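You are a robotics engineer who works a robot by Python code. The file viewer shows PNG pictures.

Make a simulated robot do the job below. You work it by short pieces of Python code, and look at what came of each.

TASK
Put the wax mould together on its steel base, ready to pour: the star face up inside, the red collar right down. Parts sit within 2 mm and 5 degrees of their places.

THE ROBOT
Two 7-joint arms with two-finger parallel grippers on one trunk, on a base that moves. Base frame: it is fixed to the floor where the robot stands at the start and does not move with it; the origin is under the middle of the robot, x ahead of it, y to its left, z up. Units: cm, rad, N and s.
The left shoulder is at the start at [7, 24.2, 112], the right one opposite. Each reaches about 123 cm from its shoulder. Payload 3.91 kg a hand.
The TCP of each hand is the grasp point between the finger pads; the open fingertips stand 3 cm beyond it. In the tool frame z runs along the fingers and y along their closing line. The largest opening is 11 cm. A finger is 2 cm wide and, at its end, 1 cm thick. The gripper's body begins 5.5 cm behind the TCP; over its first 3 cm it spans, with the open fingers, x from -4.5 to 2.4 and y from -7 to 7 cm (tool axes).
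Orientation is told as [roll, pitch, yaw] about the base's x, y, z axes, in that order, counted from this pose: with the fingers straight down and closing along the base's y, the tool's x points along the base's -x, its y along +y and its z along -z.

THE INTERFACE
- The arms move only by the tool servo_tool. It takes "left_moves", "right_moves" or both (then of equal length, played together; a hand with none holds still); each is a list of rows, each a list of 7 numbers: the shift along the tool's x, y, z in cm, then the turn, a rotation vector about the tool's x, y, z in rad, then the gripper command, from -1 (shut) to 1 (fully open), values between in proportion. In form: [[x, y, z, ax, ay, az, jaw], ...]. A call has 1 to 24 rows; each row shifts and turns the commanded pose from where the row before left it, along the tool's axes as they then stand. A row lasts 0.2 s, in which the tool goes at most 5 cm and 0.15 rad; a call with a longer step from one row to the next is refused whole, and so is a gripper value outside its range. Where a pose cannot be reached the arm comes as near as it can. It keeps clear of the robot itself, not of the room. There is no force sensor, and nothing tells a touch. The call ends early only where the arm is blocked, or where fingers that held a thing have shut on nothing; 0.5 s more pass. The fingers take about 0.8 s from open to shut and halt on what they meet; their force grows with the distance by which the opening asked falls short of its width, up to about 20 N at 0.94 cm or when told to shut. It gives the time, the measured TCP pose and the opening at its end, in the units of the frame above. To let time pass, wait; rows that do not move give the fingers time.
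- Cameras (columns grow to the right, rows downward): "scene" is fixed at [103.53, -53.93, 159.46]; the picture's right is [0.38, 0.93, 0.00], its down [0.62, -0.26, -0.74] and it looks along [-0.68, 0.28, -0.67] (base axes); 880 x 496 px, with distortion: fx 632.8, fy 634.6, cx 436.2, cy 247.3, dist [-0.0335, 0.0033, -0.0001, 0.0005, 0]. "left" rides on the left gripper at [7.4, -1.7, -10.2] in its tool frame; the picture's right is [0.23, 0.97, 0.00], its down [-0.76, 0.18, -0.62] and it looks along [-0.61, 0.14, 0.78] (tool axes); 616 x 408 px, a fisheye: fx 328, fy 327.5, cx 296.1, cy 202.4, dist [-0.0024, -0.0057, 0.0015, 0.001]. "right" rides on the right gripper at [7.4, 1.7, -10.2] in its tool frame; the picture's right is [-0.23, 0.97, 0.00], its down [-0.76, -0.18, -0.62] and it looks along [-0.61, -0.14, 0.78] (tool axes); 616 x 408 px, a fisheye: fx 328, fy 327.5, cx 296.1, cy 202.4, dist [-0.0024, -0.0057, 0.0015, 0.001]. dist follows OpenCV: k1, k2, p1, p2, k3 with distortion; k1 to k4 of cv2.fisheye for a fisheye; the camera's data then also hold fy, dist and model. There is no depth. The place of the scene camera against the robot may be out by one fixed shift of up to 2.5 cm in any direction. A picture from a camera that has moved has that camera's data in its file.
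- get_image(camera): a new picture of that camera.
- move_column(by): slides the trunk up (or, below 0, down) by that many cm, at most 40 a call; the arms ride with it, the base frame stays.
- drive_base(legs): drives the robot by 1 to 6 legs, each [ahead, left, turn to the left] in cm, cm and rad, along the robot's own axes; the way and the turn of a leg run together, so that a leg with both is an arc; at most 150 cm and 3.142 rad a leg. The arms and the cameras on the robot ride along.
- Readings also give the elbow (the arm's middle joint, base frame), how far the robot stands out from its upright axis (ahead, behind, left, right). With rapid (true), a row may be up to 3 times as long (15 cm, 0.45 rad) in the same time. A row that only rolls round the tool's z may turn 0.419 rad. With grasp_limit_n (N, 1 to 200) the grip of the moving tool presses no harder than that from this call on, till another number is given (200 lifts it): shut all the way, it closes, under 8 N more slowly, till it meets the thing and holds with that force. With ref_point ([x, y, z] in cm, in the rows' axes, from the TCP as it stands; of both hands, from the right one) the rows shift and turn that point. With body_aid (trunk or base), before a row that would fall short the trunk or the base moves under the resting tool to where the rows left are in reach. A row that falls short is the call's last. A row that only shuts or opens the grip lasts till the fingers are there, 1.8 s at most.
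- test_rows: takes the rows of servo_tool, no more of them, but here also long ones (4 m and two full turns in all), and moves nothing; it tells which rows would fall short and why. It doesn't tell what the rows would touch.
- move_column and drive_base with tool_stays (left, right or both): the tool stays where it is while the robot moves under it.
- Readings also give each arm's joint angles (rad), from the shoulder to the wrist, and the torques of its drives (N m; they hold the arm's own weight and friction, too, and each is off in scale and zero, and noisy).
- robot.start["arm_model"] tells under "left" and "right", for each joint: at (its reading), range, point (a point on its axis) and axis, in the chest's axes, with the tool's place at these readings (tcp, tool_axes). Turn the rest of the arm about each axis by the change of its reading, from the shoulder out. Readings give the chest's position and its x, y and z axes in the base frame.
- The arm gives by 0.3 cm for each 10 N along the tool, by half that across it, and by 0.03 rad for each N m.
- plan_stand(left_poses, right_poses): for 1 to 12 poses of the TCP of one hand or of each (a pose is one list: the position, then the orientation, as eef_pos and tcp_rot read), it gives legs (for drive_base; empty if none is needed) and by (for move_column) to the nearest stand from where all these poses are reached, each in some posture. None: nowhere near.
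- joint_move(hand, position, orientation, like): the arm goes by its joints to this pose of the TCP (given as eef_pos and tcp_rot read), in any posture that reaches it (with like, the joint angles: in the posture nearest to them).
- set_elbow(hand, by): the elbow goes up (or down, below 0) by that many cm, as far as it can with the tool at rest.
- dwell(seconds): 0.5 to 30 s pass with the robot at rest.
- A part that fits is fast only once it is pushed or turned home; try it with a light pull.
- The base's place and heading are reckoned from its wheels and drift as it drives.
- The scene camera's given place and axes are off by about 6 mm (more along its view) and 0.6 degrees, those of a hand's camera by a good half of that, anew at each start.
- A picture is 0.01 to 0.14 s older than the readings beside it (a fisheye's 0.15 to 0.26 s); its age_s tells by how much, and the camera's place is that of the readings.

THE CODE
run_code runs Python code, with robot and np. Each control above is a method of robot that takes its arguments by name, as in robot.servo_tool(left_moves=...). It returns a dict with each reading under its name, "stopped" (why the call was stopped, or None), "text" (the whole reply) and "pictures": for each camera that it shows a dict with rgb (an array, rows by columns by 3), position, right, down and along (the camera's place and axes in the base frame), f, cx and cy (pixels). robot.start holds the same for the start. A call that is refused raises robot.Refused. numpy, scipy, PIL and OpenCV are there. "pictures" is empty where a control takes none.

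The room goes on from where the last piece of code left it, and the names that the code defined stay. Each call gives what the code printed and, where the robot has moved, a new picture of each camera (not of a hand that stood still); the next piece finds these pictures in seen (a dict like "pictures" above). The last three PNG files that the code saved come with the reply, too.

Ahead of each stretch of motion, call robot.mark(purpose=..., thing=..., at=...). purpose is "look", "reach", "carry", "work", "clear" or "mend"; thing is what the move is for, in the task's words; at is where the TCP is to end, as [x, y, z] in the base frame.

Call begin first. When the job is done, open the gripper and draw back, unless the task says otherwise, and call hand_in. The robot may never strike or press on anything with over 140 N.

Request:
begin()

```text
The code runs in /workdir/runs/start0.
time_s: 0.0
left_eef_pos: [74.17, -3.37, 114.42]
left_tcp_rot: [0.0, 0.001, 0.001]
left_width: 11.01
left_joint angles: [1.546, 0.356, -1.115, 1.684, 1.593, -2.012, 1.328]
left_joint torques: [49.24, 1.33, 17.31, -0.9, 0.04, 0.07, 0.37]
left_elbow: [58.82, 39.78, 112.62]
right_eef_pos: [46.58, -70.14, 111.83]
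right_tcp_rot: [0.0, 0.001, -0.001]
right_width: 10.99
right_joint angles: [-1.089, 1.389, 1.559, 1.998, 1.684, -2.021, 0.271]
right_joint torques: [11.29, 17.87, 12.36, -1.09, -0.08, 0.06, -0.22]
right_elbow: [1.73, -77.96, 109.25]
trunk travel left (down, up): [-56.5, 37.5]
robot x, y, heading: [0.19, -0.0, -0.001]
stands out: [79.8, 27.0, 48.4, 85.8]
chest position: [0.82, -0.43, 112.02]
chest axes: [[1.0, 0.0, -0.0074], [0.0, 1.0, 0.0044], [0.0074, -0.0044, 1.0]]
at 0 s; pictures: scene, right, left
```

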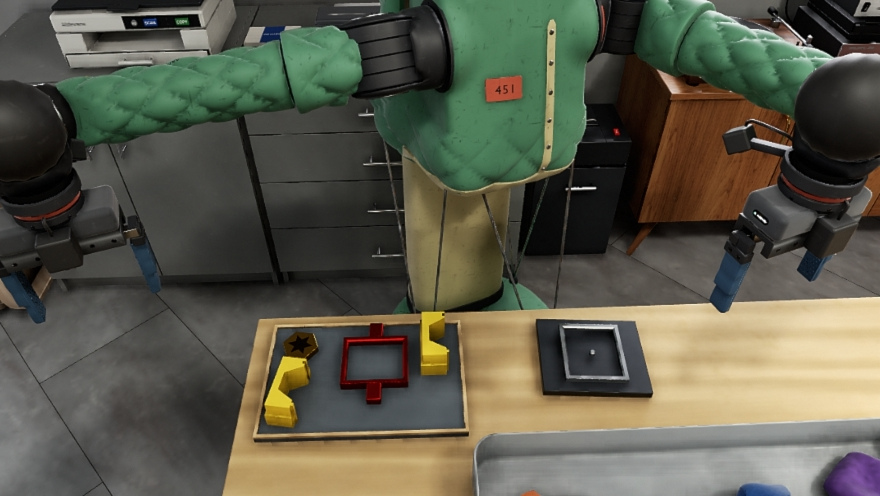

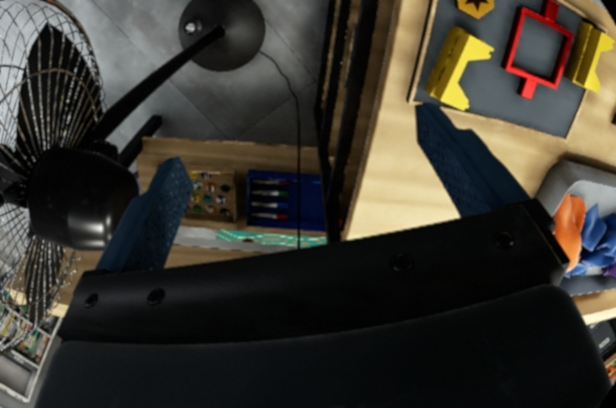

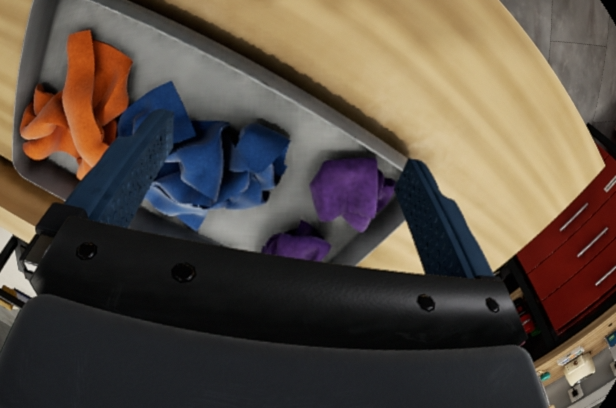

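```python
from PIL import Image
import cv2, os
print(robot.start.keys())
P=robot.start['pictures']
for k,v in P.items():
    print(k,{a:(b if a!='rgb' else b.shape) for a,b in v.items()})
def crop(img,box,s,name):
    im=Image.fromarray(np.asarray(img).astype(np.uint8)).crop(box)
    im=im.resize((int(im.width*s),int(im.height*s)),Image.BICUBIC); im.save(name)
crop(P['scene']['rgb'],(240,295,480,450),6,'a.png')
crop(P['scene']['rgb'],(520,305,670,410),8,'b.png')
crop(P['right']['rgb'],(400,0,616,150),6,'c.png')
print(robot.start['arm_model'])
```

```text
dict_keys(['stopped', 'text', 'time_s', 'left_eef_pos', 'left_tcp_rot', 'left_width', 'left_joint angles', 'left_joint torques', 'left_elbow', 'right_eef_pos', 'right_tcp_rot', 'right_width', 'right_joint angles', 'right_joint torques', 'right_elbow', 'trunk travel left (down, up)', 'robot x, y, heading', 'stands out', 'chest position', 'chest axes', 'pictures', 'arm_model'])
scene {'position': array([103.53, -53.93, 159.46]), 'right': array([0.3797, 0.9251, 0.    ]), 'down': array([ 0.6226, -0.2556, -0.7396]), 'along': array([-0.6842,  0.2809, -0.673 ]), 'f': 632.8, 'cx': 436.2, 'cy': 247.3, 'fy': 634.6, 'dist': array([-0.0335,  0.0033, -0.0001,  0.0005,  0.    ]), 'model': 'radial', 'age_s': 0.105, 'rgb': (496, 880, 3)}
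right {'position': array([ 39.04, -68.58, 121.92]), 'right': array([0.2285, 0.9736, 0.0011]), 'down': array([ 0.7619, -0.1795,  0.6223]), 'along': array([ 0.606 , -0.1412, -0.7828]), 'f': 328.0, 'cx': 296.1, 'cy': 202.4, 'fy': 327.5, 'dist': array([-0.0024, -0.0057,  0.0015,  0.001 ]), 'model': 'fisheye', 'age_s': 0.172, 'rgb': (408, 616, 3)}
left {'position': array([ 66.82,  -5.19, 124.53]), 'right': array([-0.227 ,  0.9739,  0.0016]), 'down': array([0.7628, 0.1768, 0.622 ]), 'along': array([ 0.6055,  0.1424, -0.7831]), 'f': 328.0, 'cx': 296.1, 'cy': 202.4, 'fy': 327.5, 'dist': array([-0.0024, -0.0057,  0.0015,  0.001 ]), 'model': 'fisheye', 'age_s': 0.228, 'rgb': (408, 616, 3)}
{'left': {'at': [1.54671, 0.35517, -1.11614, 1.68372, 1.59366, -2.01236, 1.32732], 'range': [[-1.15192, 2.96706], [-0.40143, 2.56563], [-2.56563, 2.56563], [0.03491, 2.51327], [-2.86234, 2.86234], [-2.00713, 2.00713], [-3.00197, 3.00197]], 'point': [[6.17, 16.08, 0.05], [6.17, 24.74, 0.01], [21.38, 30.38, -0.27], [58.05, 40.42, 0.71], [65.03, 27.39, 7.81], [72.23, -2.29, 22.64], [72.31, -2.33, 17.14]], 'axis': [[0.0, -1.0, 0.0044], [0.0166, 0.0044, 0.9999], [-0.9375, -0.3477, 0.0171], [0.1378, -0.4157, -0.899], [-0.212, 0.8742, -0.4368], [-0.9704, -0.2412, -0.0118], [-0.014, 0.0073, 0.9999]], 'slides': [False, False, False, False, False, False, False], 'tcp': [72.49, -2.43, 3.64], 'tool_axes': [[-0.9999, -0.0002, -0.014], [-0.0001, 1.0, -0.0073], [0.014, -0.0073, -0.9999]]}, 'right': {'at': [-1.08909, 1.38876, 1.55788, 1.9977, 1.68494, -2.02022, 0.27053], 'range': [[-1.15192, 2.96706], [-0.40143, 2.56563], [-2.56563, 2.56563], [0.03491, 2.51327], [-2.86234, 2.86234], [-2.00713, 2.00713], [-3.00197, 3.00197]], 'point': [[6.17, -15.1, 0.19], [6.17, -23.76, 0.22], [3.57, -39.72, -1.09], [0.77, -77.63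, -2.47], [15.34, -77.33, 5.05], [44.59, -69.03, 20.14], [44.67, -69.08, 14.64]], 'axis': [[0.0, -1.0, 0.0044], [-0.4699, 0.0039, 0.8827], [-0.1599, -0.9838, -0.0808], [-0.4587, 0.0016, 0.8886], [0.8618, 0.2443, 0.4445], [0.2672, -0.9636, 0.0116], [0.0138, -0.0082, -0.9999]], 'slides': [False, False, False, False, False, False, False], 'tcp': [44.85, -69.19, 1.14], 'tool_axes': [[-0.9999, 0.0, -0.0138], [0.0001, 1.0, -0.0082], [0.0138, -0.0082, -0.9999]]}}
at 0 s; pictures: a.png, b.png, c.png
```

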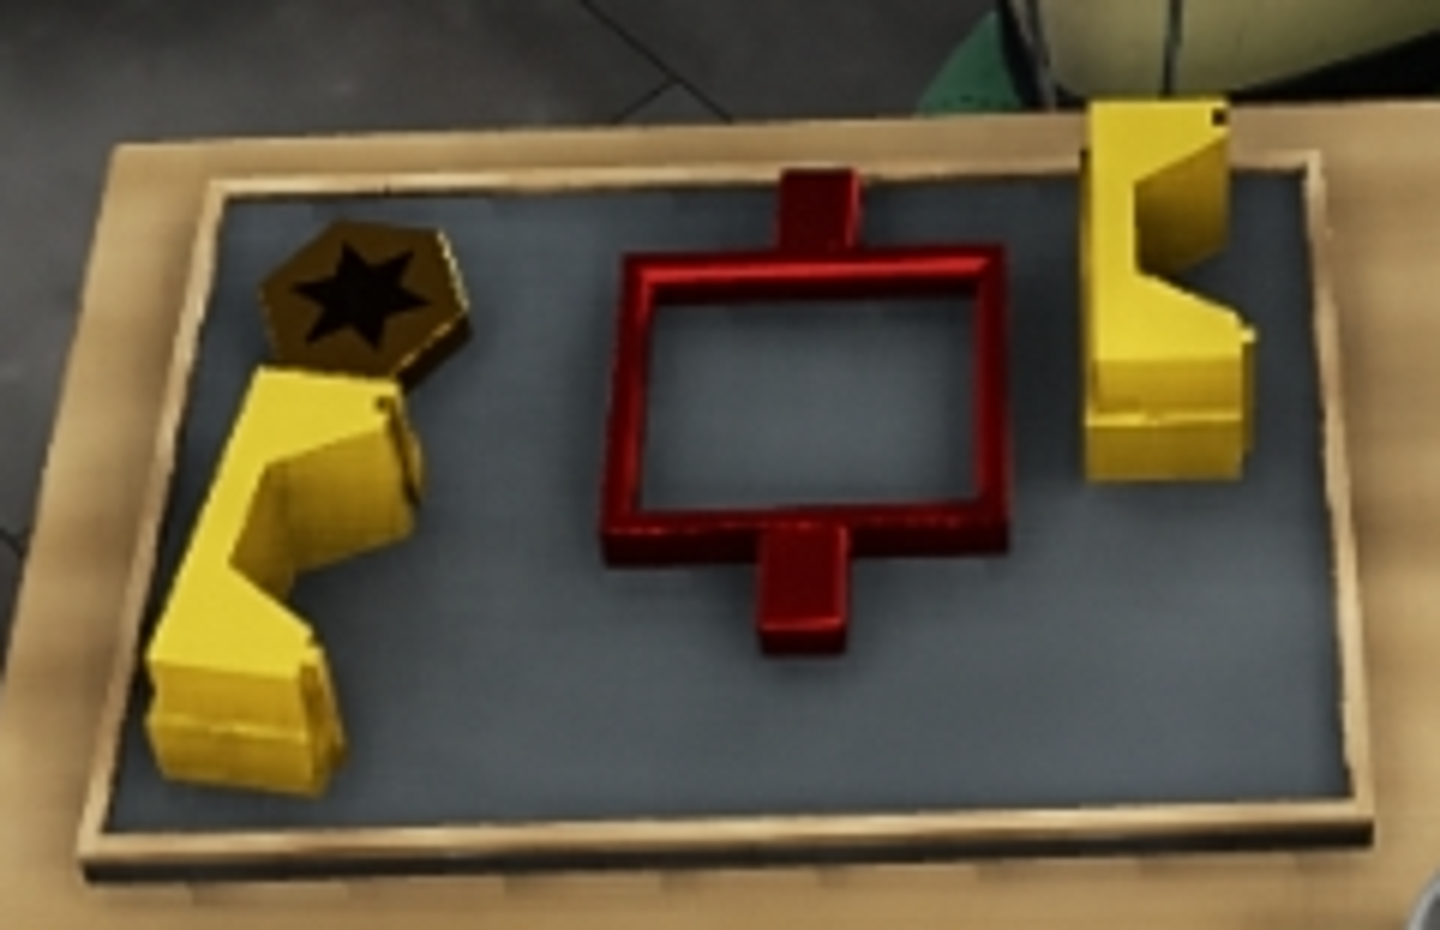

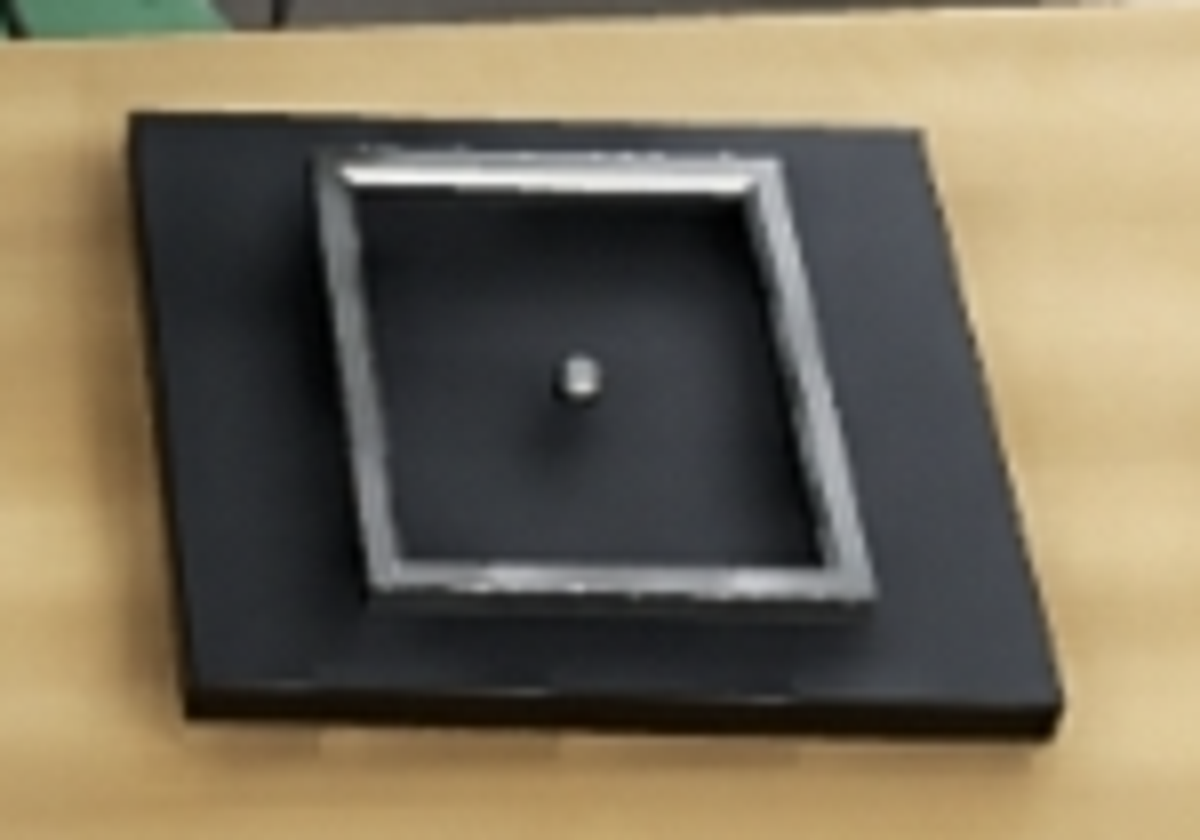

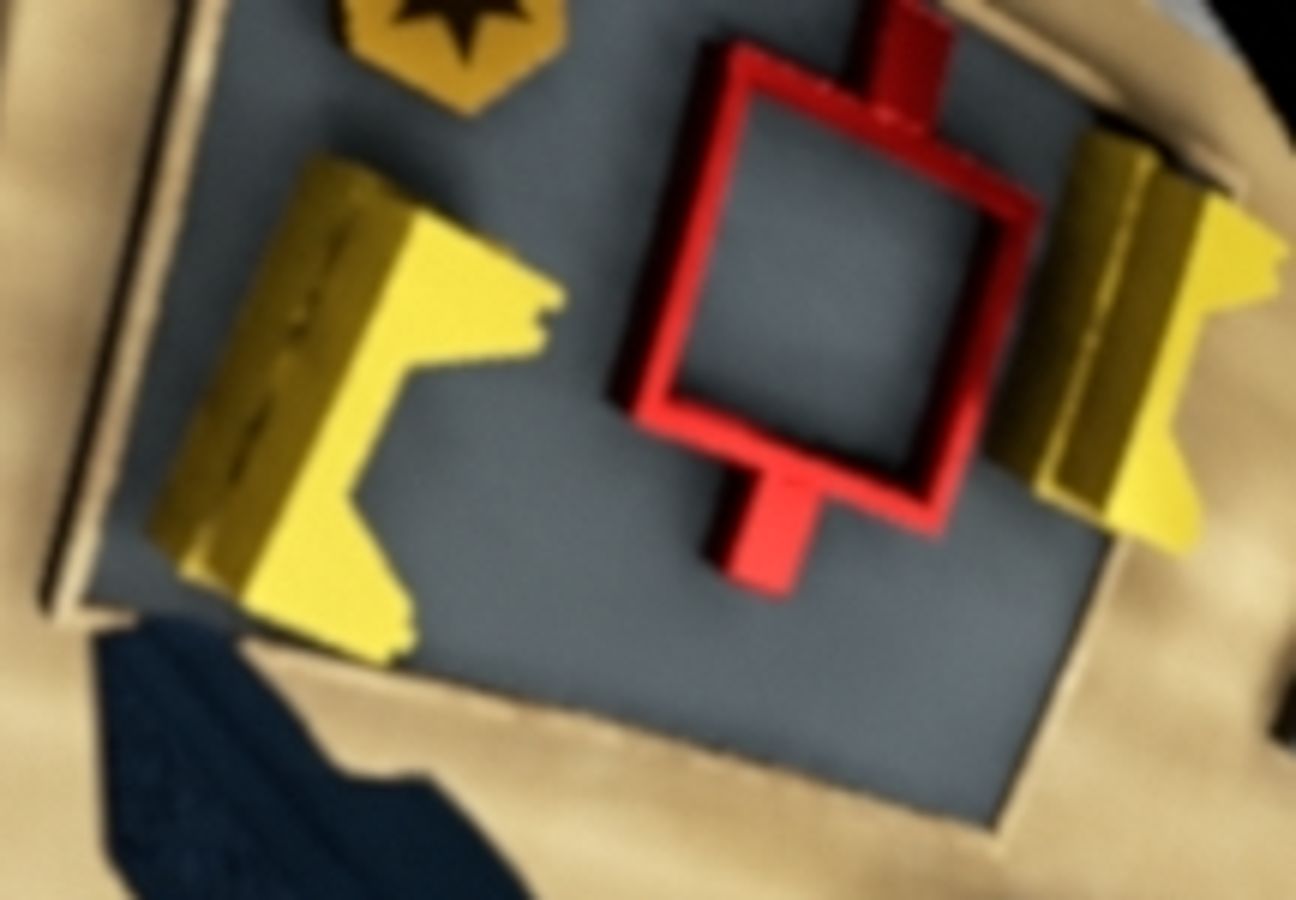

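```python
from scipy.spatial.transform import Rotation as Rot
from scipy.optimize import least_squares
def Kmat(c): return np.array([[c['f'],0,c['cx']],[0,c['fy'],c['cy']],[0,0,1.]])
def Rc(c):
    M=np.array([c['right'],c['down'],c['along']],float).T
    u,s,vt=np.linalg.svd(M); return u@vt
def ray(c,uv):
    uv=np.array(uv,float).reshape(-1,1,2)
    if c['model']=='fisheye': n=cv2.fisheye.undistortPoints(uv,Kmat(c),np.array(c['dist'],float))
    else: n=cv2.undistortPoints(uv,Kmat(c),np.array(c['dist'],float))
    n=n.reshape(-1,2); d=np.c_[n,np.ones(len(n))]@Rc(c).T
    return d/np.linalg.norm(d,axis=1,keepdims=True)
def proj(c,X):
    X=np.array(X,float).reshape(-1,3); p=(X-c['position'])@Rc(c)
    k=c['dist']
    if c['model']=='fisheye':
        r=np.hypot(p[:,0],p[:,1]); th=np.arctan2(r,p[:,2])
        td=th*(1+k[0]*th**2+k[1]*th**4+k[2]*th**6+k[3]*th**8)
        x=p[:,0]*td/np.maximum(r,1e-9); y=p[:,1]*td/np.maximum(r,1e-9)
    else:
        a=p[:,0]/p[:,2]; b=p[:,1]/p[:,2]; r2=a*a+b*b; f=1+k[0]*r2+k[1]*r2**2+k[4]*r2**3
        x=a*f+2*k[2]*a*b+k[3]*(r2+2*a*a); y=b*f+k[2]*(r2+2*b*b)+2*k[3]*a*b
    return np.c_[x*c['f']+c['cx'],y*c['fy']+c['cy']]
def onz(c,uv,z):
    d=ray(c,uv); t=(z-c['position'][2])/d[:,2]; return c['position']+d*t[:,None]
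def tri(obs):
    A=np.zeros((3,3)); b=np.zeros(3)
    for c,uv in obs:
        d=ray(c,uv)[0]; M=np.eye(3)-np.outer(d,d); A+=M; b+=M@c['position']
    X=np.linalg.solve(A,b)
    e=[np.linalg.norm(np.cross(X-c['position'],ray(c,uv)[0])) for c,uv in obs]
    return X,np.round(e,2)
np.set_printoptions(precision=2,suppress=True,linewidth=160)
S0=P['scene'];R0=P['right']
A=lambda x,y:(240+(x+.5)/6-.5,295+(y+.5)/6-.5)
B=lambda x,y:(520+(x+.5)/8-.5,305+(y+.5)/8-.5)
C=lambda x,y:(400+(x+.5)/6-.5,(y+.5)/6-.5)
pairs={'h1 back far':((260,368),(420,207)),'h1 back near':((148,655),(243,600)),'h1 in far':((268,466),(408,372)),'h1 in near':((231,564),(353,495)),
'col a':((625,255),(733,42)),'col b':((1004,245),(1040,203)),'col c':((1008,520),(938,535)),'col d':((602,532),(632,420)),
'h2 back far':((1090,101),(1212,195)),'h2 back near':((1095,360),(1107,522)),'tray nl':((82,860),(55,620)),'tray nr':((1372,818),(1003,848)),'tab':((760,630),(725,575)),'tab2':((845,626),(787,598))}
for k,(a,c) in pairs.items(): print(k,*tri([(S0,A(*a)),(R0,C(*c))]))
def avg(cam,n=8):
    ims=[robot.get_image(camera=cam)['pictures'][cam] for i in range(n)]
    c=dict(ims[-1]); c['rgb']=np.mean([i['rgb'].astype(float) for i in ims],0); return c
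S0a=avg('scene');R0a=avg('right')
print(np.std(S0a['rgb']-S0['rgb']),S0a['position'],R0a['position'])
def gam(img,g): return 255*(np.asarray(img)/255.)**g
crop(gam(S0a['rgb'],.7),(255,320,335,435),9,'a.png')
crop(gam(S0a['rgb'],.7),(330,305,460,410),9,'b.png')
```

```text
h1 back far [ 46.19 -52.76  91.08] [0.15 0.15]
h1 back near [ 52.95 -56.57  91.23] [0.17 0.17]
h1 in far [ 49.07 -53.19  91.22] [0.14 0.14]
h1 in near [ 51.26 -54.42  91.19] [0.22 0.22]
col a [ 43.71 -43.82  88.17] [0.12 0.12]
col b [ 46.85 -35.16  88.25] [0.22 0.22]
col c [ 54.45 -37.83  88.35] [0.29 0.29]
col d [ 51.37 -46.53  88.3 ] [0.16 0.16]
h2 back far [ 45.76 -32.47  91.17] [0.21 0.21]
h2 back near [ 53.07 -35.15  91.23] [0.28 0.28]
tray nl [ 54.6  -59.02  87.25] [0.21 0.21]
tray nr [ 63.76 -32.84  87.23] [0.5 0.5]
tab [ 55.05 -43.91  88.18] [0.27 0.27]
tab2 [ 55.69 -42.14  88.24] [0.28 0.28]
0.8101867807734014 [103.53 -53.93 159.46] [ 39.04 -68.58 121.92]
at 0 s; pictures: a.png, b.png
```

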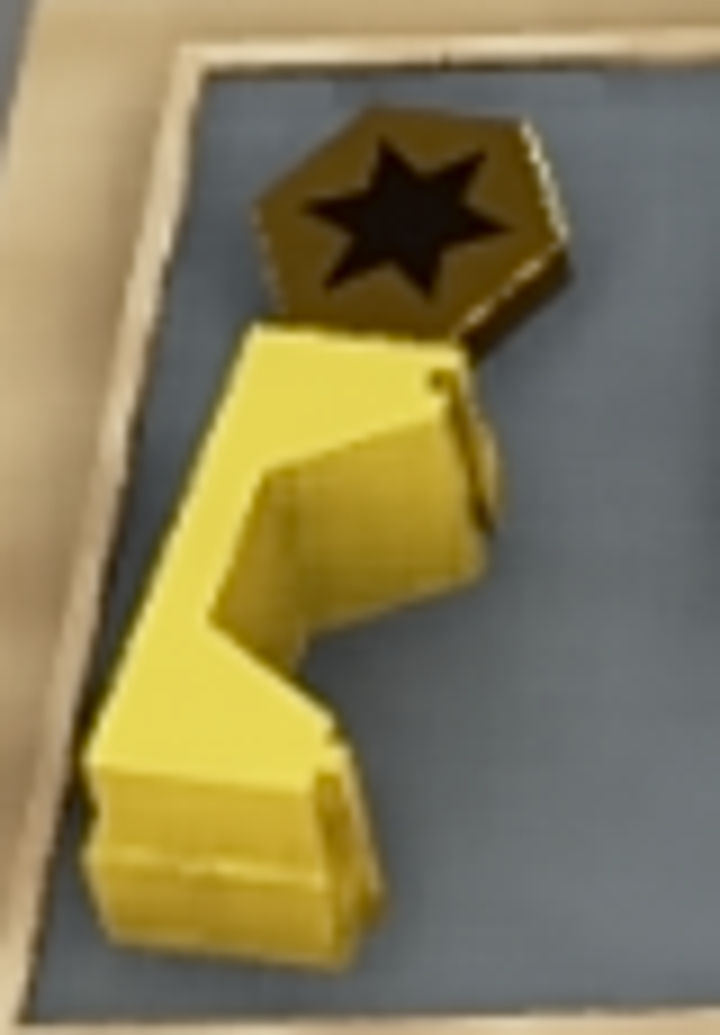

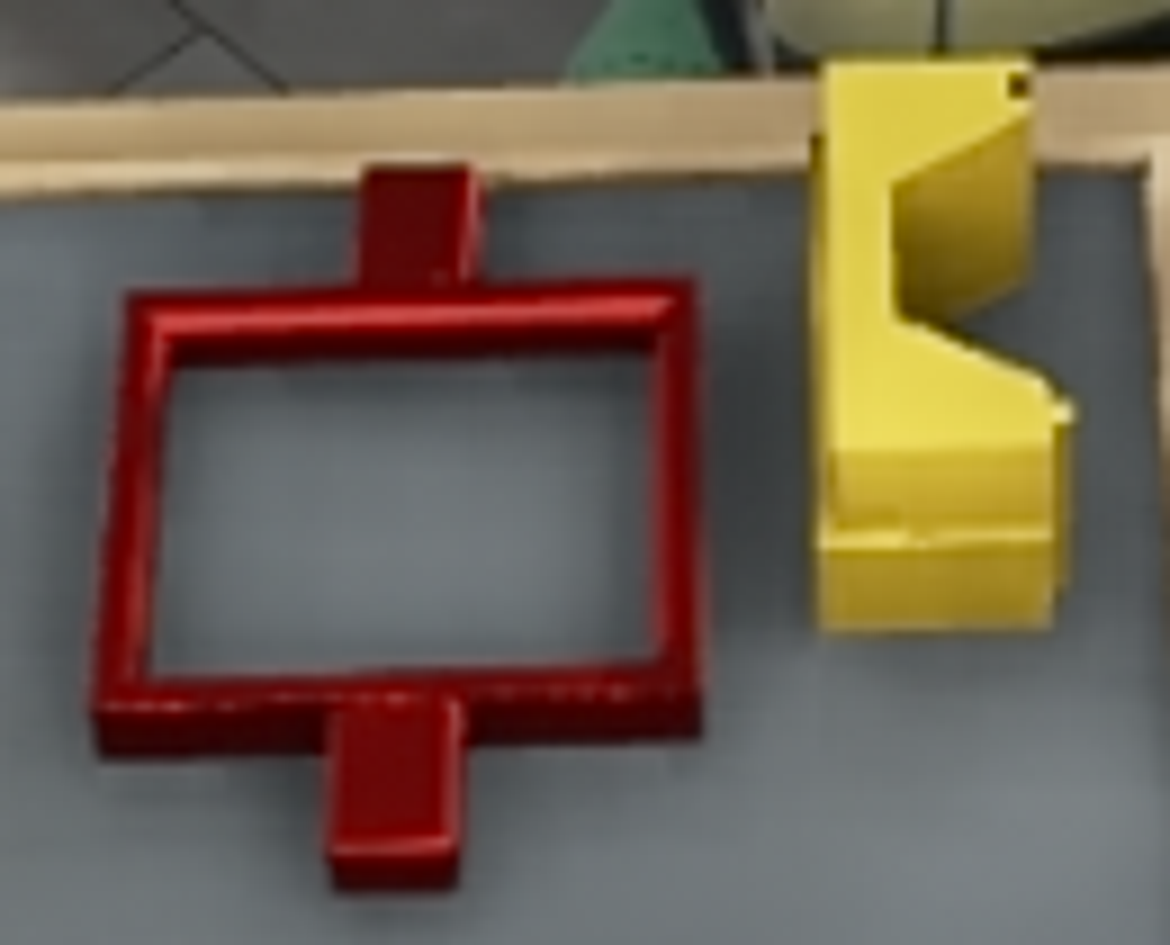

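```python
A2=lambda x,y:(255+(x+.5)/9-.5,320+(y+.5)/9-.5)
B2=lambda x,y:(330+(x+.5)/9-.5,305+(y+.5)/9-.5)
def poly(name,c,pts,z):
    X=onz(c,pts,z); d=np.roll(X,-1,0)-X
    print(name,'centre',X.mean(0)); 
    for x,e in zip(X,d): print('   ',x,'len %.2f ang %.1f'%(np.linalg.norm(e),np.degrees(np.arctan2(e[1],e[0]))))
    return X
poly('hex',S0,[A2(*p) for p in [(252,203),(372,104),(525,120),(567,235),(448,337),(290,325)]],87.9)
poly('star',S0,[A2(*p) for p in [(298,210),(381,133),(492,147),(514,230),(432,302),(322,293)]],87.9)
poly('h1',S0,[A2(*p) for p in [(252,325),(463,347),(443,410),(268,474),(210,620),(330,720),(312,790),(85,763)]],91.2)
poly('h2',S0,[B2(*p) for p in [(824,61),(1032,58),(1030,118),(893,186),(897,320),(1043,378),(1052,446),(832,451)]],91.2)
poly('rim out',S0,[B(*p) for p in [(312,148),(778,160),(877,598),(370,588)]],88.2)
poly('rim in',S0,[B(*p) for p in [(355,186),(745,195),(826,568),(402,562)]],87.9)
poly('plate',S0,[B(*p) for p in [(130,113),(920,130),(1063,703),(185,686)]],87.2)
print(onz(S0,B(578,372),88))
print(tri([(S0,A2(448,337)),(R0,C(468,116))]), tri([(S0,A2(567,235)),(R0,C(567,45))]),tri([(S0,A2(432,302)),(R0,C(466,66))]))
print(tri([(S0,A2(108,943)),(R0,C(148,530))]))
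print(tri([(S0,B2(820,632)),(R0,C(985,445))]))
print(tri([(S0,B2(98,760)),(R0,C(607,397))]))
```

```text
hex centre [ 42.43 -50.08  87.9 ]
    [ 41.14 -52.36  87.9 ] len 2.61 ang 119.9
    [ 39.84 -50.09  87.9 ] len 2.58 ang 60.3
    [ 41.11 -47.85  87.9 ] len 2.58 ang 0.8
    [ 43.69 -47.82  87.9 ] len 2.59 ang -60.4
    [ 44.97 -50.07  87.9 ] len 2.54 ang -117.4
    [ 43.8  -52.33  87.9 ] len 2.66 ang -179.4
star centre [ 42.39 -50.12  87.9 ]
    [ 41.56 -51.7   87.9 ] len 1.93 ang 123.6
    [ 40.49 -50.09  87.9 ] len 1.88 ang 58.9
    [ 41.46 -48.49  87.9 ] len 1.81 ang -2.8
    [ 43.27 -48.58  87.9 ] len 1.81 ang -59.3
    [ 44.2  -50.14  87.9 ] len 1.78 ang -117.9
    [ 43.36 -51.72  87.9 ] len 1.80 ang 179.5
h1 centre [ 50.66 -53.21  91.2 ]
    [ 46.34 -52.93  91.2 ] len 3.27 ang 60.6
    [ 47.94 -50.08  91.2 ] len 1.17 ang -28.3
    [ 48.97 -50.64  91.2 ] len 2.67 ang -86.4
    [ 49.14 -53.3   91.2 ] len 2.59 ang -30.9
    [ 51.36 -54.63  91.2 ] len 2.62 ang 27.8
    [ 53.68 -53.41  91.2 ] len 1.15 ang -25.3
    [ 54.72 -53.91  91.2 ] len 3.30 ang -119.7
    [ 53.09 -56.77  91.2 ] len 7.77 ang 150.3
h2 centre [ 50.34 -32.26  91.2 ]
    [ 45.98 -32.66  91.2 ] len 3.34 ang 68.8
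    [ 47.18 -29.55  91.2 ] len 1.27 ang -24.3
    [ 48.34 -30.07  91.2 ] len 2.58 ang -79.2
    [ 48.83 -32.61  91.2 ] len 2.69 ang -20.5
    [ 51.35 -33.55  91.2 ] len 2.50 ang 40.9
    [ 53.23 -31.92  91.2 ] len 1.30 ang -17.0
    [ 54.48 -32.3   91.2 ] len 3.31 ang -110.7
    [ 53.31 -35.39  91.2 ] len 7.83 ang 159.6
rim out centre [ 59.6  -11.86  88.2 ]
    [ 53.35 -13.74  88.2 ] len 8.60 ang 65.6
    [56.9  -5.91 88.2 ] len 9.80 ang -24.4
    [65.83 -9.95 88.2 ] len 8.65 ang -113.9
    [ 62.32 -17.86  88.2 ] len 9.87 ang 155.3
rim in centre [ 59.53 -11.8   87.9 ]
    [ 54.24 -13.31  87.9 ] len 7.18 ang 65.8
    [57.18 -6.75 87.9 ] len 8.37 ang -24.4
    [ 64.8  -10.21  87.9 ] len 7.31 ang -113.5
    [ 61.88 -16.92  87.9 ] len 8.45 ang 154.7
plate centre [ 59.46 -11.81  87.2 ]
    [ 50.58 -15.92  87.2 ] len 14.89 ang 65.9
    [56.65 -2.32 87.2 ] len 12.85 ang -24.6
    [68.34 -7.66 87.2 ] len 14.94 ang -113.9
    [ 62.29 -21.32  87.2 ] len 12.90 ang 155.2
[[ 59.58 -11.91  88.  ]]
(array([ 45.13, -50.02,  88.16]), array([0.07, 0.07])) (array([ 43.82, -47.76,  88.14]), array([0.1, 0.1])) (array([ 44.22, -50.02,  88.06]), array([0.15, 0.15]))
(array([ 53.1 , -56.99,  87.07]), array([0.27, 0.27]))
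(array([ 52.99, -35.32,  86.87]), array([0.41, 0.41]))
(array([ 51.32, -46.5 ,  87.06]), array([0.28, 0.28]))
at 0 s; pictures: none, as the robot has not moved
```

```python
RD=np.diag([-1.,1,-1])
def Rof(rpy): return Rot.from_euler('xyz',rpy).as_matrix()@RD
def Ryaw(deg): return Rof([0,0,np.radians(deg)])
last=robot.start
def pose(h='right',r=None):
    r=r or last
    return np.array(r[h+'_eef_pos'],float),Rof(r[h+'_tcp_rot'])
def jaw(w): return float(np.clip(w/11*2-1,-1,1))
def rows_from(p,R,seq):
    rows=[]
    for q,Q,j in seq:
        q=np.array(q,float)
        rows.append([*map(float,R.T@(q-p)),*map(float,Rot.from_matrix(R.T@Q).as_rotvec()),float(j)]); p,R=q,Q
    return rows
p,R=pose()
seq=[([42.6,-50.1,99],Ryaw(0),0),([42.6,-50.1,90.2],Ryaw(0),0),([42.6,-50.1,98],Ryaw(0),0),([59.5,-11.8,98],Ryaw(35.5),0),([59.5,-11.8,90.5],Ryaw(35.5),0),([59.5,-11.8,98],Ryaw(35.5),0),
([50.3,-32.3,98],Ryaw(-110),0),([50.3,-32.3,92],Ryaw(-110),0),([50.3,-32.3,97],Ryaw(-110),0),([60,-10,97],Ryaw(65.5),0),([60,-10,92],Ryaw(65.5),0),([60,-10,99],Ryaw(65.5),0),([50.6,-53.2,99],Ryaw(60),0),([50.6,-53.2,92],Ryaw(60),0)]
t=robot.test_rows(right_moves=rows_from(p,R,seq)); print(t['text'])
poly('tray in',S0,[A(*p) for p in [(226,197),(1306,168),(1350,800),(104,834)]],87.3)
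poly('tray out',S0,[A(*p) for p in [(210,180),(1320,152),(1372,818),(82,860)]],87.3)
```

```text
every row is in reach
tray in centre [ 50.56 -42.99  87.3 ]
    [ 37.55 -52.48  87.3 ] len 26.89 ang 69.8
    [ 46.84 -27.25  87.3 ] len 17.89 ang -20.7
    [ 63.58 -33.57  87.3 ] len 26.76 ang -110.4
    [ 54.26 -58.65  87.3 ] len 17.82 ang 159.7
tray out centre [ 50.55 -42.99  87.3 ]
    [ 36.84 -52.73  87.3 ] len 27.75 ang 69.7
    [ 46.49 -26.71  87.3 ] len 18.86 ang -20.5
    [ 64.16 -33.31  87.3 ] len 27.57 ang -110.0
    [ 54.71 -59.21  87.3 ] len 19.00 ang 160.1
at 0 s; pictures: scene
```

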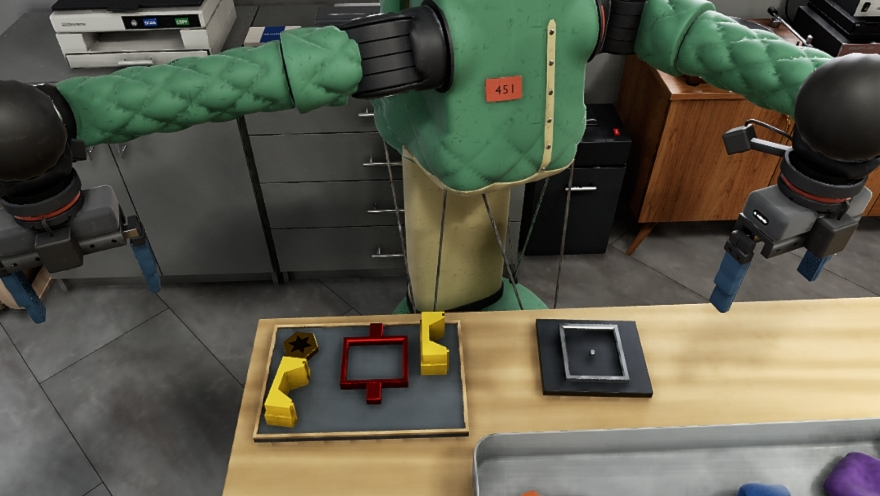

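```python
from scipy.spatial.transform import Slerp
def plan(p0,R0,wps,w0,w1,vmax=4.0,amax=0.13,blend=2.0,rot_span=(0,1),jaw_span=(0,1),nmin=2):
    # wps: list of positions, last orientation R1 -> blended path with eased speed
    pts=[np.array(p0,float)]+[np.array(w,float) for w in wps[:-1]]; R1=wps[-1]
    dense=[pts[0]]
    for i in range(1,len(pts)-1):
        a,b,c=pts[i-1],pts[i],pts[i+1]
        bl=blend[i-1] if hasattr(blend,'__len__') else blend
        la=min(bl,np.linalg.norm(b-a)*.5); lc=min(bl,np.linalg.norm(c-b)*.5)
        s=b+(a-b)/np.linalg.norm(a-b)*la; e=b+(c-b)/np.linalg.norm(c-b)*lc
        for t in np.linspace(0,1,15): dense.append((1-t)**2*s+2*t*(1-t)*b+t*t*e)
    dense.append(pts[-1]); dense=np.array(dense)
    L=np.r_[0,np.cumsum(np.linalg.norm(np.diff(dense,axis=0),axis=1))]; Lt=max(L[-1],1e-6)
    u=np.linspace(0,1,600); Pp=np.array([np.interp(u*Lt,L,dense[:,k]) for k in range(3)]).T
    if isinstance(R1,tuple): dyaw,R1=R1
    else: dyaw=None
    fr=np.clip((u-rot_span[0])/(rot_span[1]-rot_span[0]),0,1)
    rv=Rot.from_matrix(R1@R0.T).as_rotvec()
    if dyaw is not None and rv[2]*dyaw<0: n=np.linalg.norm(rv); rv=rv/n*(n-2*np.pi)
    cost=np.r_[0,np.cumsum(np.maximum(np.diff(u)*Lt/vmax,np.diff(fr)*np.linalg.norm(rv)/amax))]
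    T=cost[-1]; n=nmin
    while True:
        v=np.array([min(1,(i+.7)/2.2,(n-i-.3)/2.7) for i in range(n)])
        if v.sum()>=T: break
        n+=1
    s=np.cumsum(v)/v.sum()*T; uu=np.interp(s,cost,u); seq=[]
    for x in uu:
        f=np.interp(x,u,fr); g=np.clip((x-jaw_span[0])/(jaw_span[1]-jaw_span[0]),0,1)
        seq.append((np.array([np.interp(x,u,Pp[:,k]) for k in range(3)]),Rot.from_rotvec(rv*f).as_matrix()@R0,jaw(w0+(w1-w0)*g)))
    return seq
log=[]
def show(r):
    print('t',r['time_s'],'stopped',r['stopped'],'pos',r['right_eef_pos'],'rot deg',np.degrees(r['right_tcp_rot']),'w',r['right_width'])
    print('  q',r['right_joint angles'],'tau',r['right_joint torques'],'chest',r['chest position'])
def run(seq,frm=None,**kw):
    global last,cmd
    p,R=frm or pose()
    rows=rows_from(p,R,seq)
    for i in range(0,len(rows),24):
        last=robot.servo_tool(right_moves=rows[i:i+24],**kw)
        if last['stopped']: print(last['text']); break
    cmd=(seq[-1][0],seq[-1][1]); log.append((cmd,{k:v for k,v in last.items() if k!='pictures'})); print(len(rows),'rows; aim',cmd[0]); show(last); return last
views={}
def snap(name,n=6):
    c=avg('right',n); c['tcp'],c['Rt']=pose(); c['w']=last['right_width']; views[name]=c; return c
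R0a['tcp'],R0a['Rt']=pose(); R0a['w']=11; views['v0']=R0a
p,R=pose()
robot.mark(purpose='reach',thing='star insert',at=[42.6,-50.1,90.3])
seq=plan(p,R,[[42.6,-50.1,100],Ryaw(-60)],11,5.8)
run(seq); print(last['text'])
c=snap('v1'); crop(c['rgb'],(0,0,616,408),2.4,'a.png')
```

```text
11 rows; aim [ 42.6 -50.1 100. ]
t 3.4 stopped None pos [42.53, -49.96, 100.08] rot deg [ -0.29   0.17 -59.82] w 5.92
  q [-0.89, 1.384, 1.157, 2.423, 1.684, -1.829, 1.749] tau [11.26, 20.0, 10.81, -1.69, 0.08, -0.02, -0.23] chest [0.8, -0.46, 111.85]
time_s: 3.4
left_eef_pos: [74.17, -3.38, 114.44]
left_tcp_rot: [0.0, 0.002, 0.001]
left_width: 11.01
left_joint angles: [1.548, 0.353, -1.117, 1.681, 1.595, -2.014, 1.328]
left_joint torques: [50.61, 1.16, 16.5, -0.7, -0.15, 0.31, 0.21]
left_elbow: [58.97, 39.82, 112.52]
right_eef_pos: [42.53, -49.96, 100.08]
right_tcp_rot: [-0.005, 0.003, -1.044]
right_width: 5.92
right_joint angles: [-0.89, 1.384, 1.157, 2.423, 1.684, -1.829, 1.749]
right_joint torques: [11.26, 20.0, 10.81, -1.69, 0.08, -0.02, -0.23]
right_elbow: [2.81, -77.95, 106.71]
right joints allow a turn about the tool's z of: [1.222, -4.712]
trunk travel left (down, up): [-56.5, 37.5]
robot x, y, heading: [0.19, -0.0, -0.001]
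stands out: [79.8, 27.0, 48.4, 87.2]
chest position: [0.8, -0.46, 111.85]
chest axes: [[1.0, 0.0001, -0.0073], [0.0, 1.0, 0.0037], [0.0073, -0.0037, 1.0]]
at 3 s; pictures: scene, right, a.png
```

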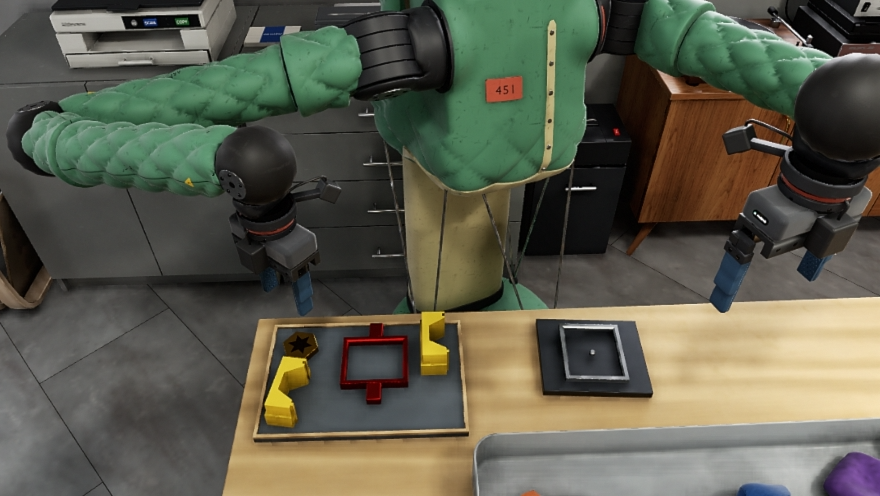

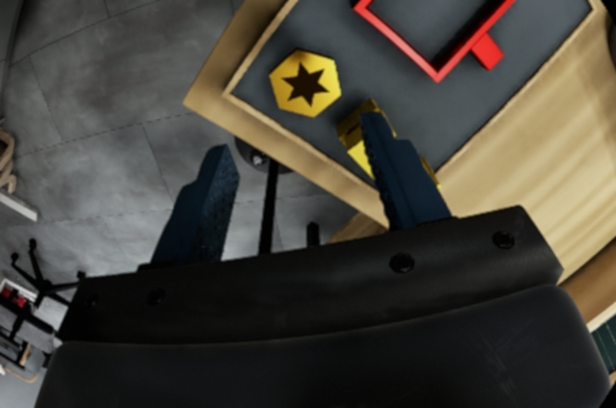

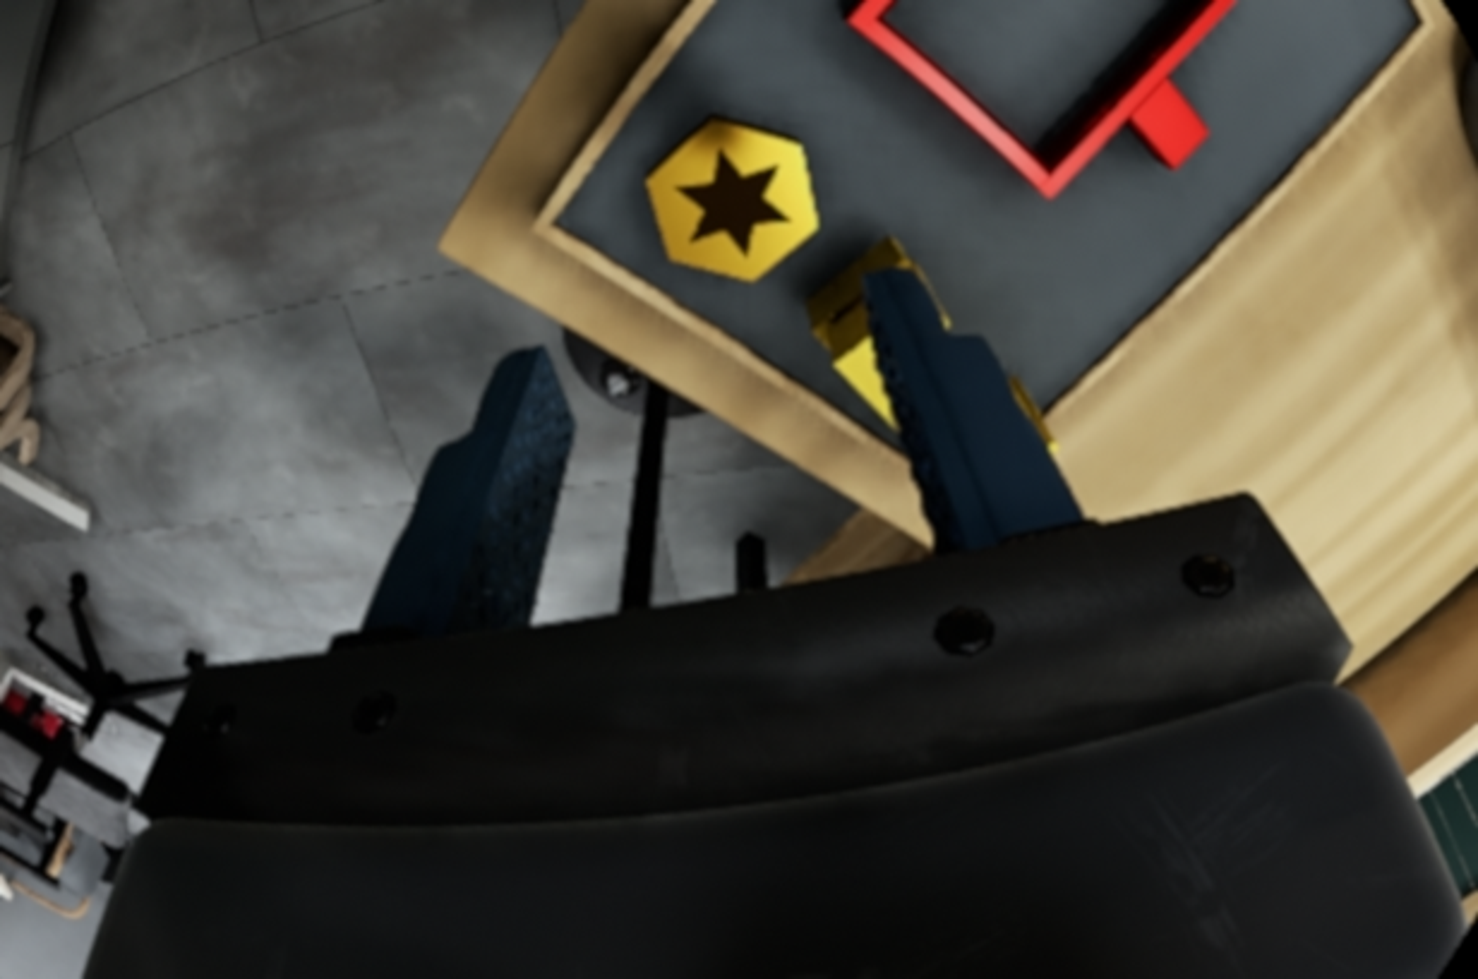

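```python
from PIL import ImageDraw
def zoom(c,box,s,name,lines=(),g=1.0,pts=(),ticks=10):
    im=Image.fromarray(np.clip(gam(c['rgb'],g),0,255).astype(np.uint8)).crop(box)
    im=im.resize((int(im.width*s),int(im.height*s)),Image.BICUBIC); d=ImageDraw.Draw(im)
    T=lambda uv:[((u-box[0]+.5)*s-.5,(v-box[1]+.5)*s-.5) for u,v in uv]
    for X,col in lines:
        X=np.array(X,float); Y=np.concatenate([np.linspace(a,b,8) for a,b in zip(X[:-1],X[1:])])
        d.line(T(proj(c,Y)),fill=col,width=1)
    for uv,col in pts:
        for x,y in T(np.array(uv).reshape(-1,2)): d.ellipse([x-1.5,y-1.5,x+1.5,y+1.5],fill=col)
    if ticks:
        for u in range(-(-box[0]//ticks)*ticks,box[2],ticks):
            x=T([(u,0)])[0][0]; d.line([x,0,x,6],fill='white'); d.text((x+2,6),str(u),fill='white')
        for v in range(-(-box[1]//ticks)*ticks,box[3],ticks):
            y=T([(0,v)])[0][1]; d.line([0,y,6,y],fill='white'); d.text((8,y-4),str(v),fill='white')
    im.save(name)
    return lambda x,y:(box[0]+(x+.5)/s-.5,box[1]+(y+.5)/s-.5)
def finger_lines(c):
    L=[]
    for sg in(-1,1):
        y0=sg*c['w']/2; y1=sg*(c['w']/2+1)
        for X in ([[1,y0,-3],[1,y0,3],[-1,y0,3],[-1,y0,-3]],[[1,y0,3],[1,y1,3],[1,y1,0]]):
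            L.append((c['tcp']+np.array(X)@c['Rt'].T,'lime'))
    return L
for k,v in views.items(): print(k,v['Rt'].T@(v['position']-v['tcp']),np.round(v['Rt'].T@Rc(v),4).tolist())
v1=views['v1']
Za=zoom(v1,(150,30,460,270),4.5,'a.png',finger_lines(v1),.6)
Zb=zoom(R0a,(90,90,540,280),3.3,'b.png',finger_lines(R0a),.5)
Zc=zoom(v1,(255,35,355,130),10,'c.png')
```

```text
v0 [  7.55   1.55 -10.08] [[-0.2275, -0.7615, -0.607], [0.9738, -0.1788, -0.1407], [-0.0014, -0.623, 0.7822]]
v1 [  7.35   1.59 -10.19] [[-0.2275, -0.7613, -0.6072], [0.9738, -0.1785, -0.141], [-0.001, -0.6234, 0.7819]]
at 3 s; pictures: a.png, b.png, c.png
```

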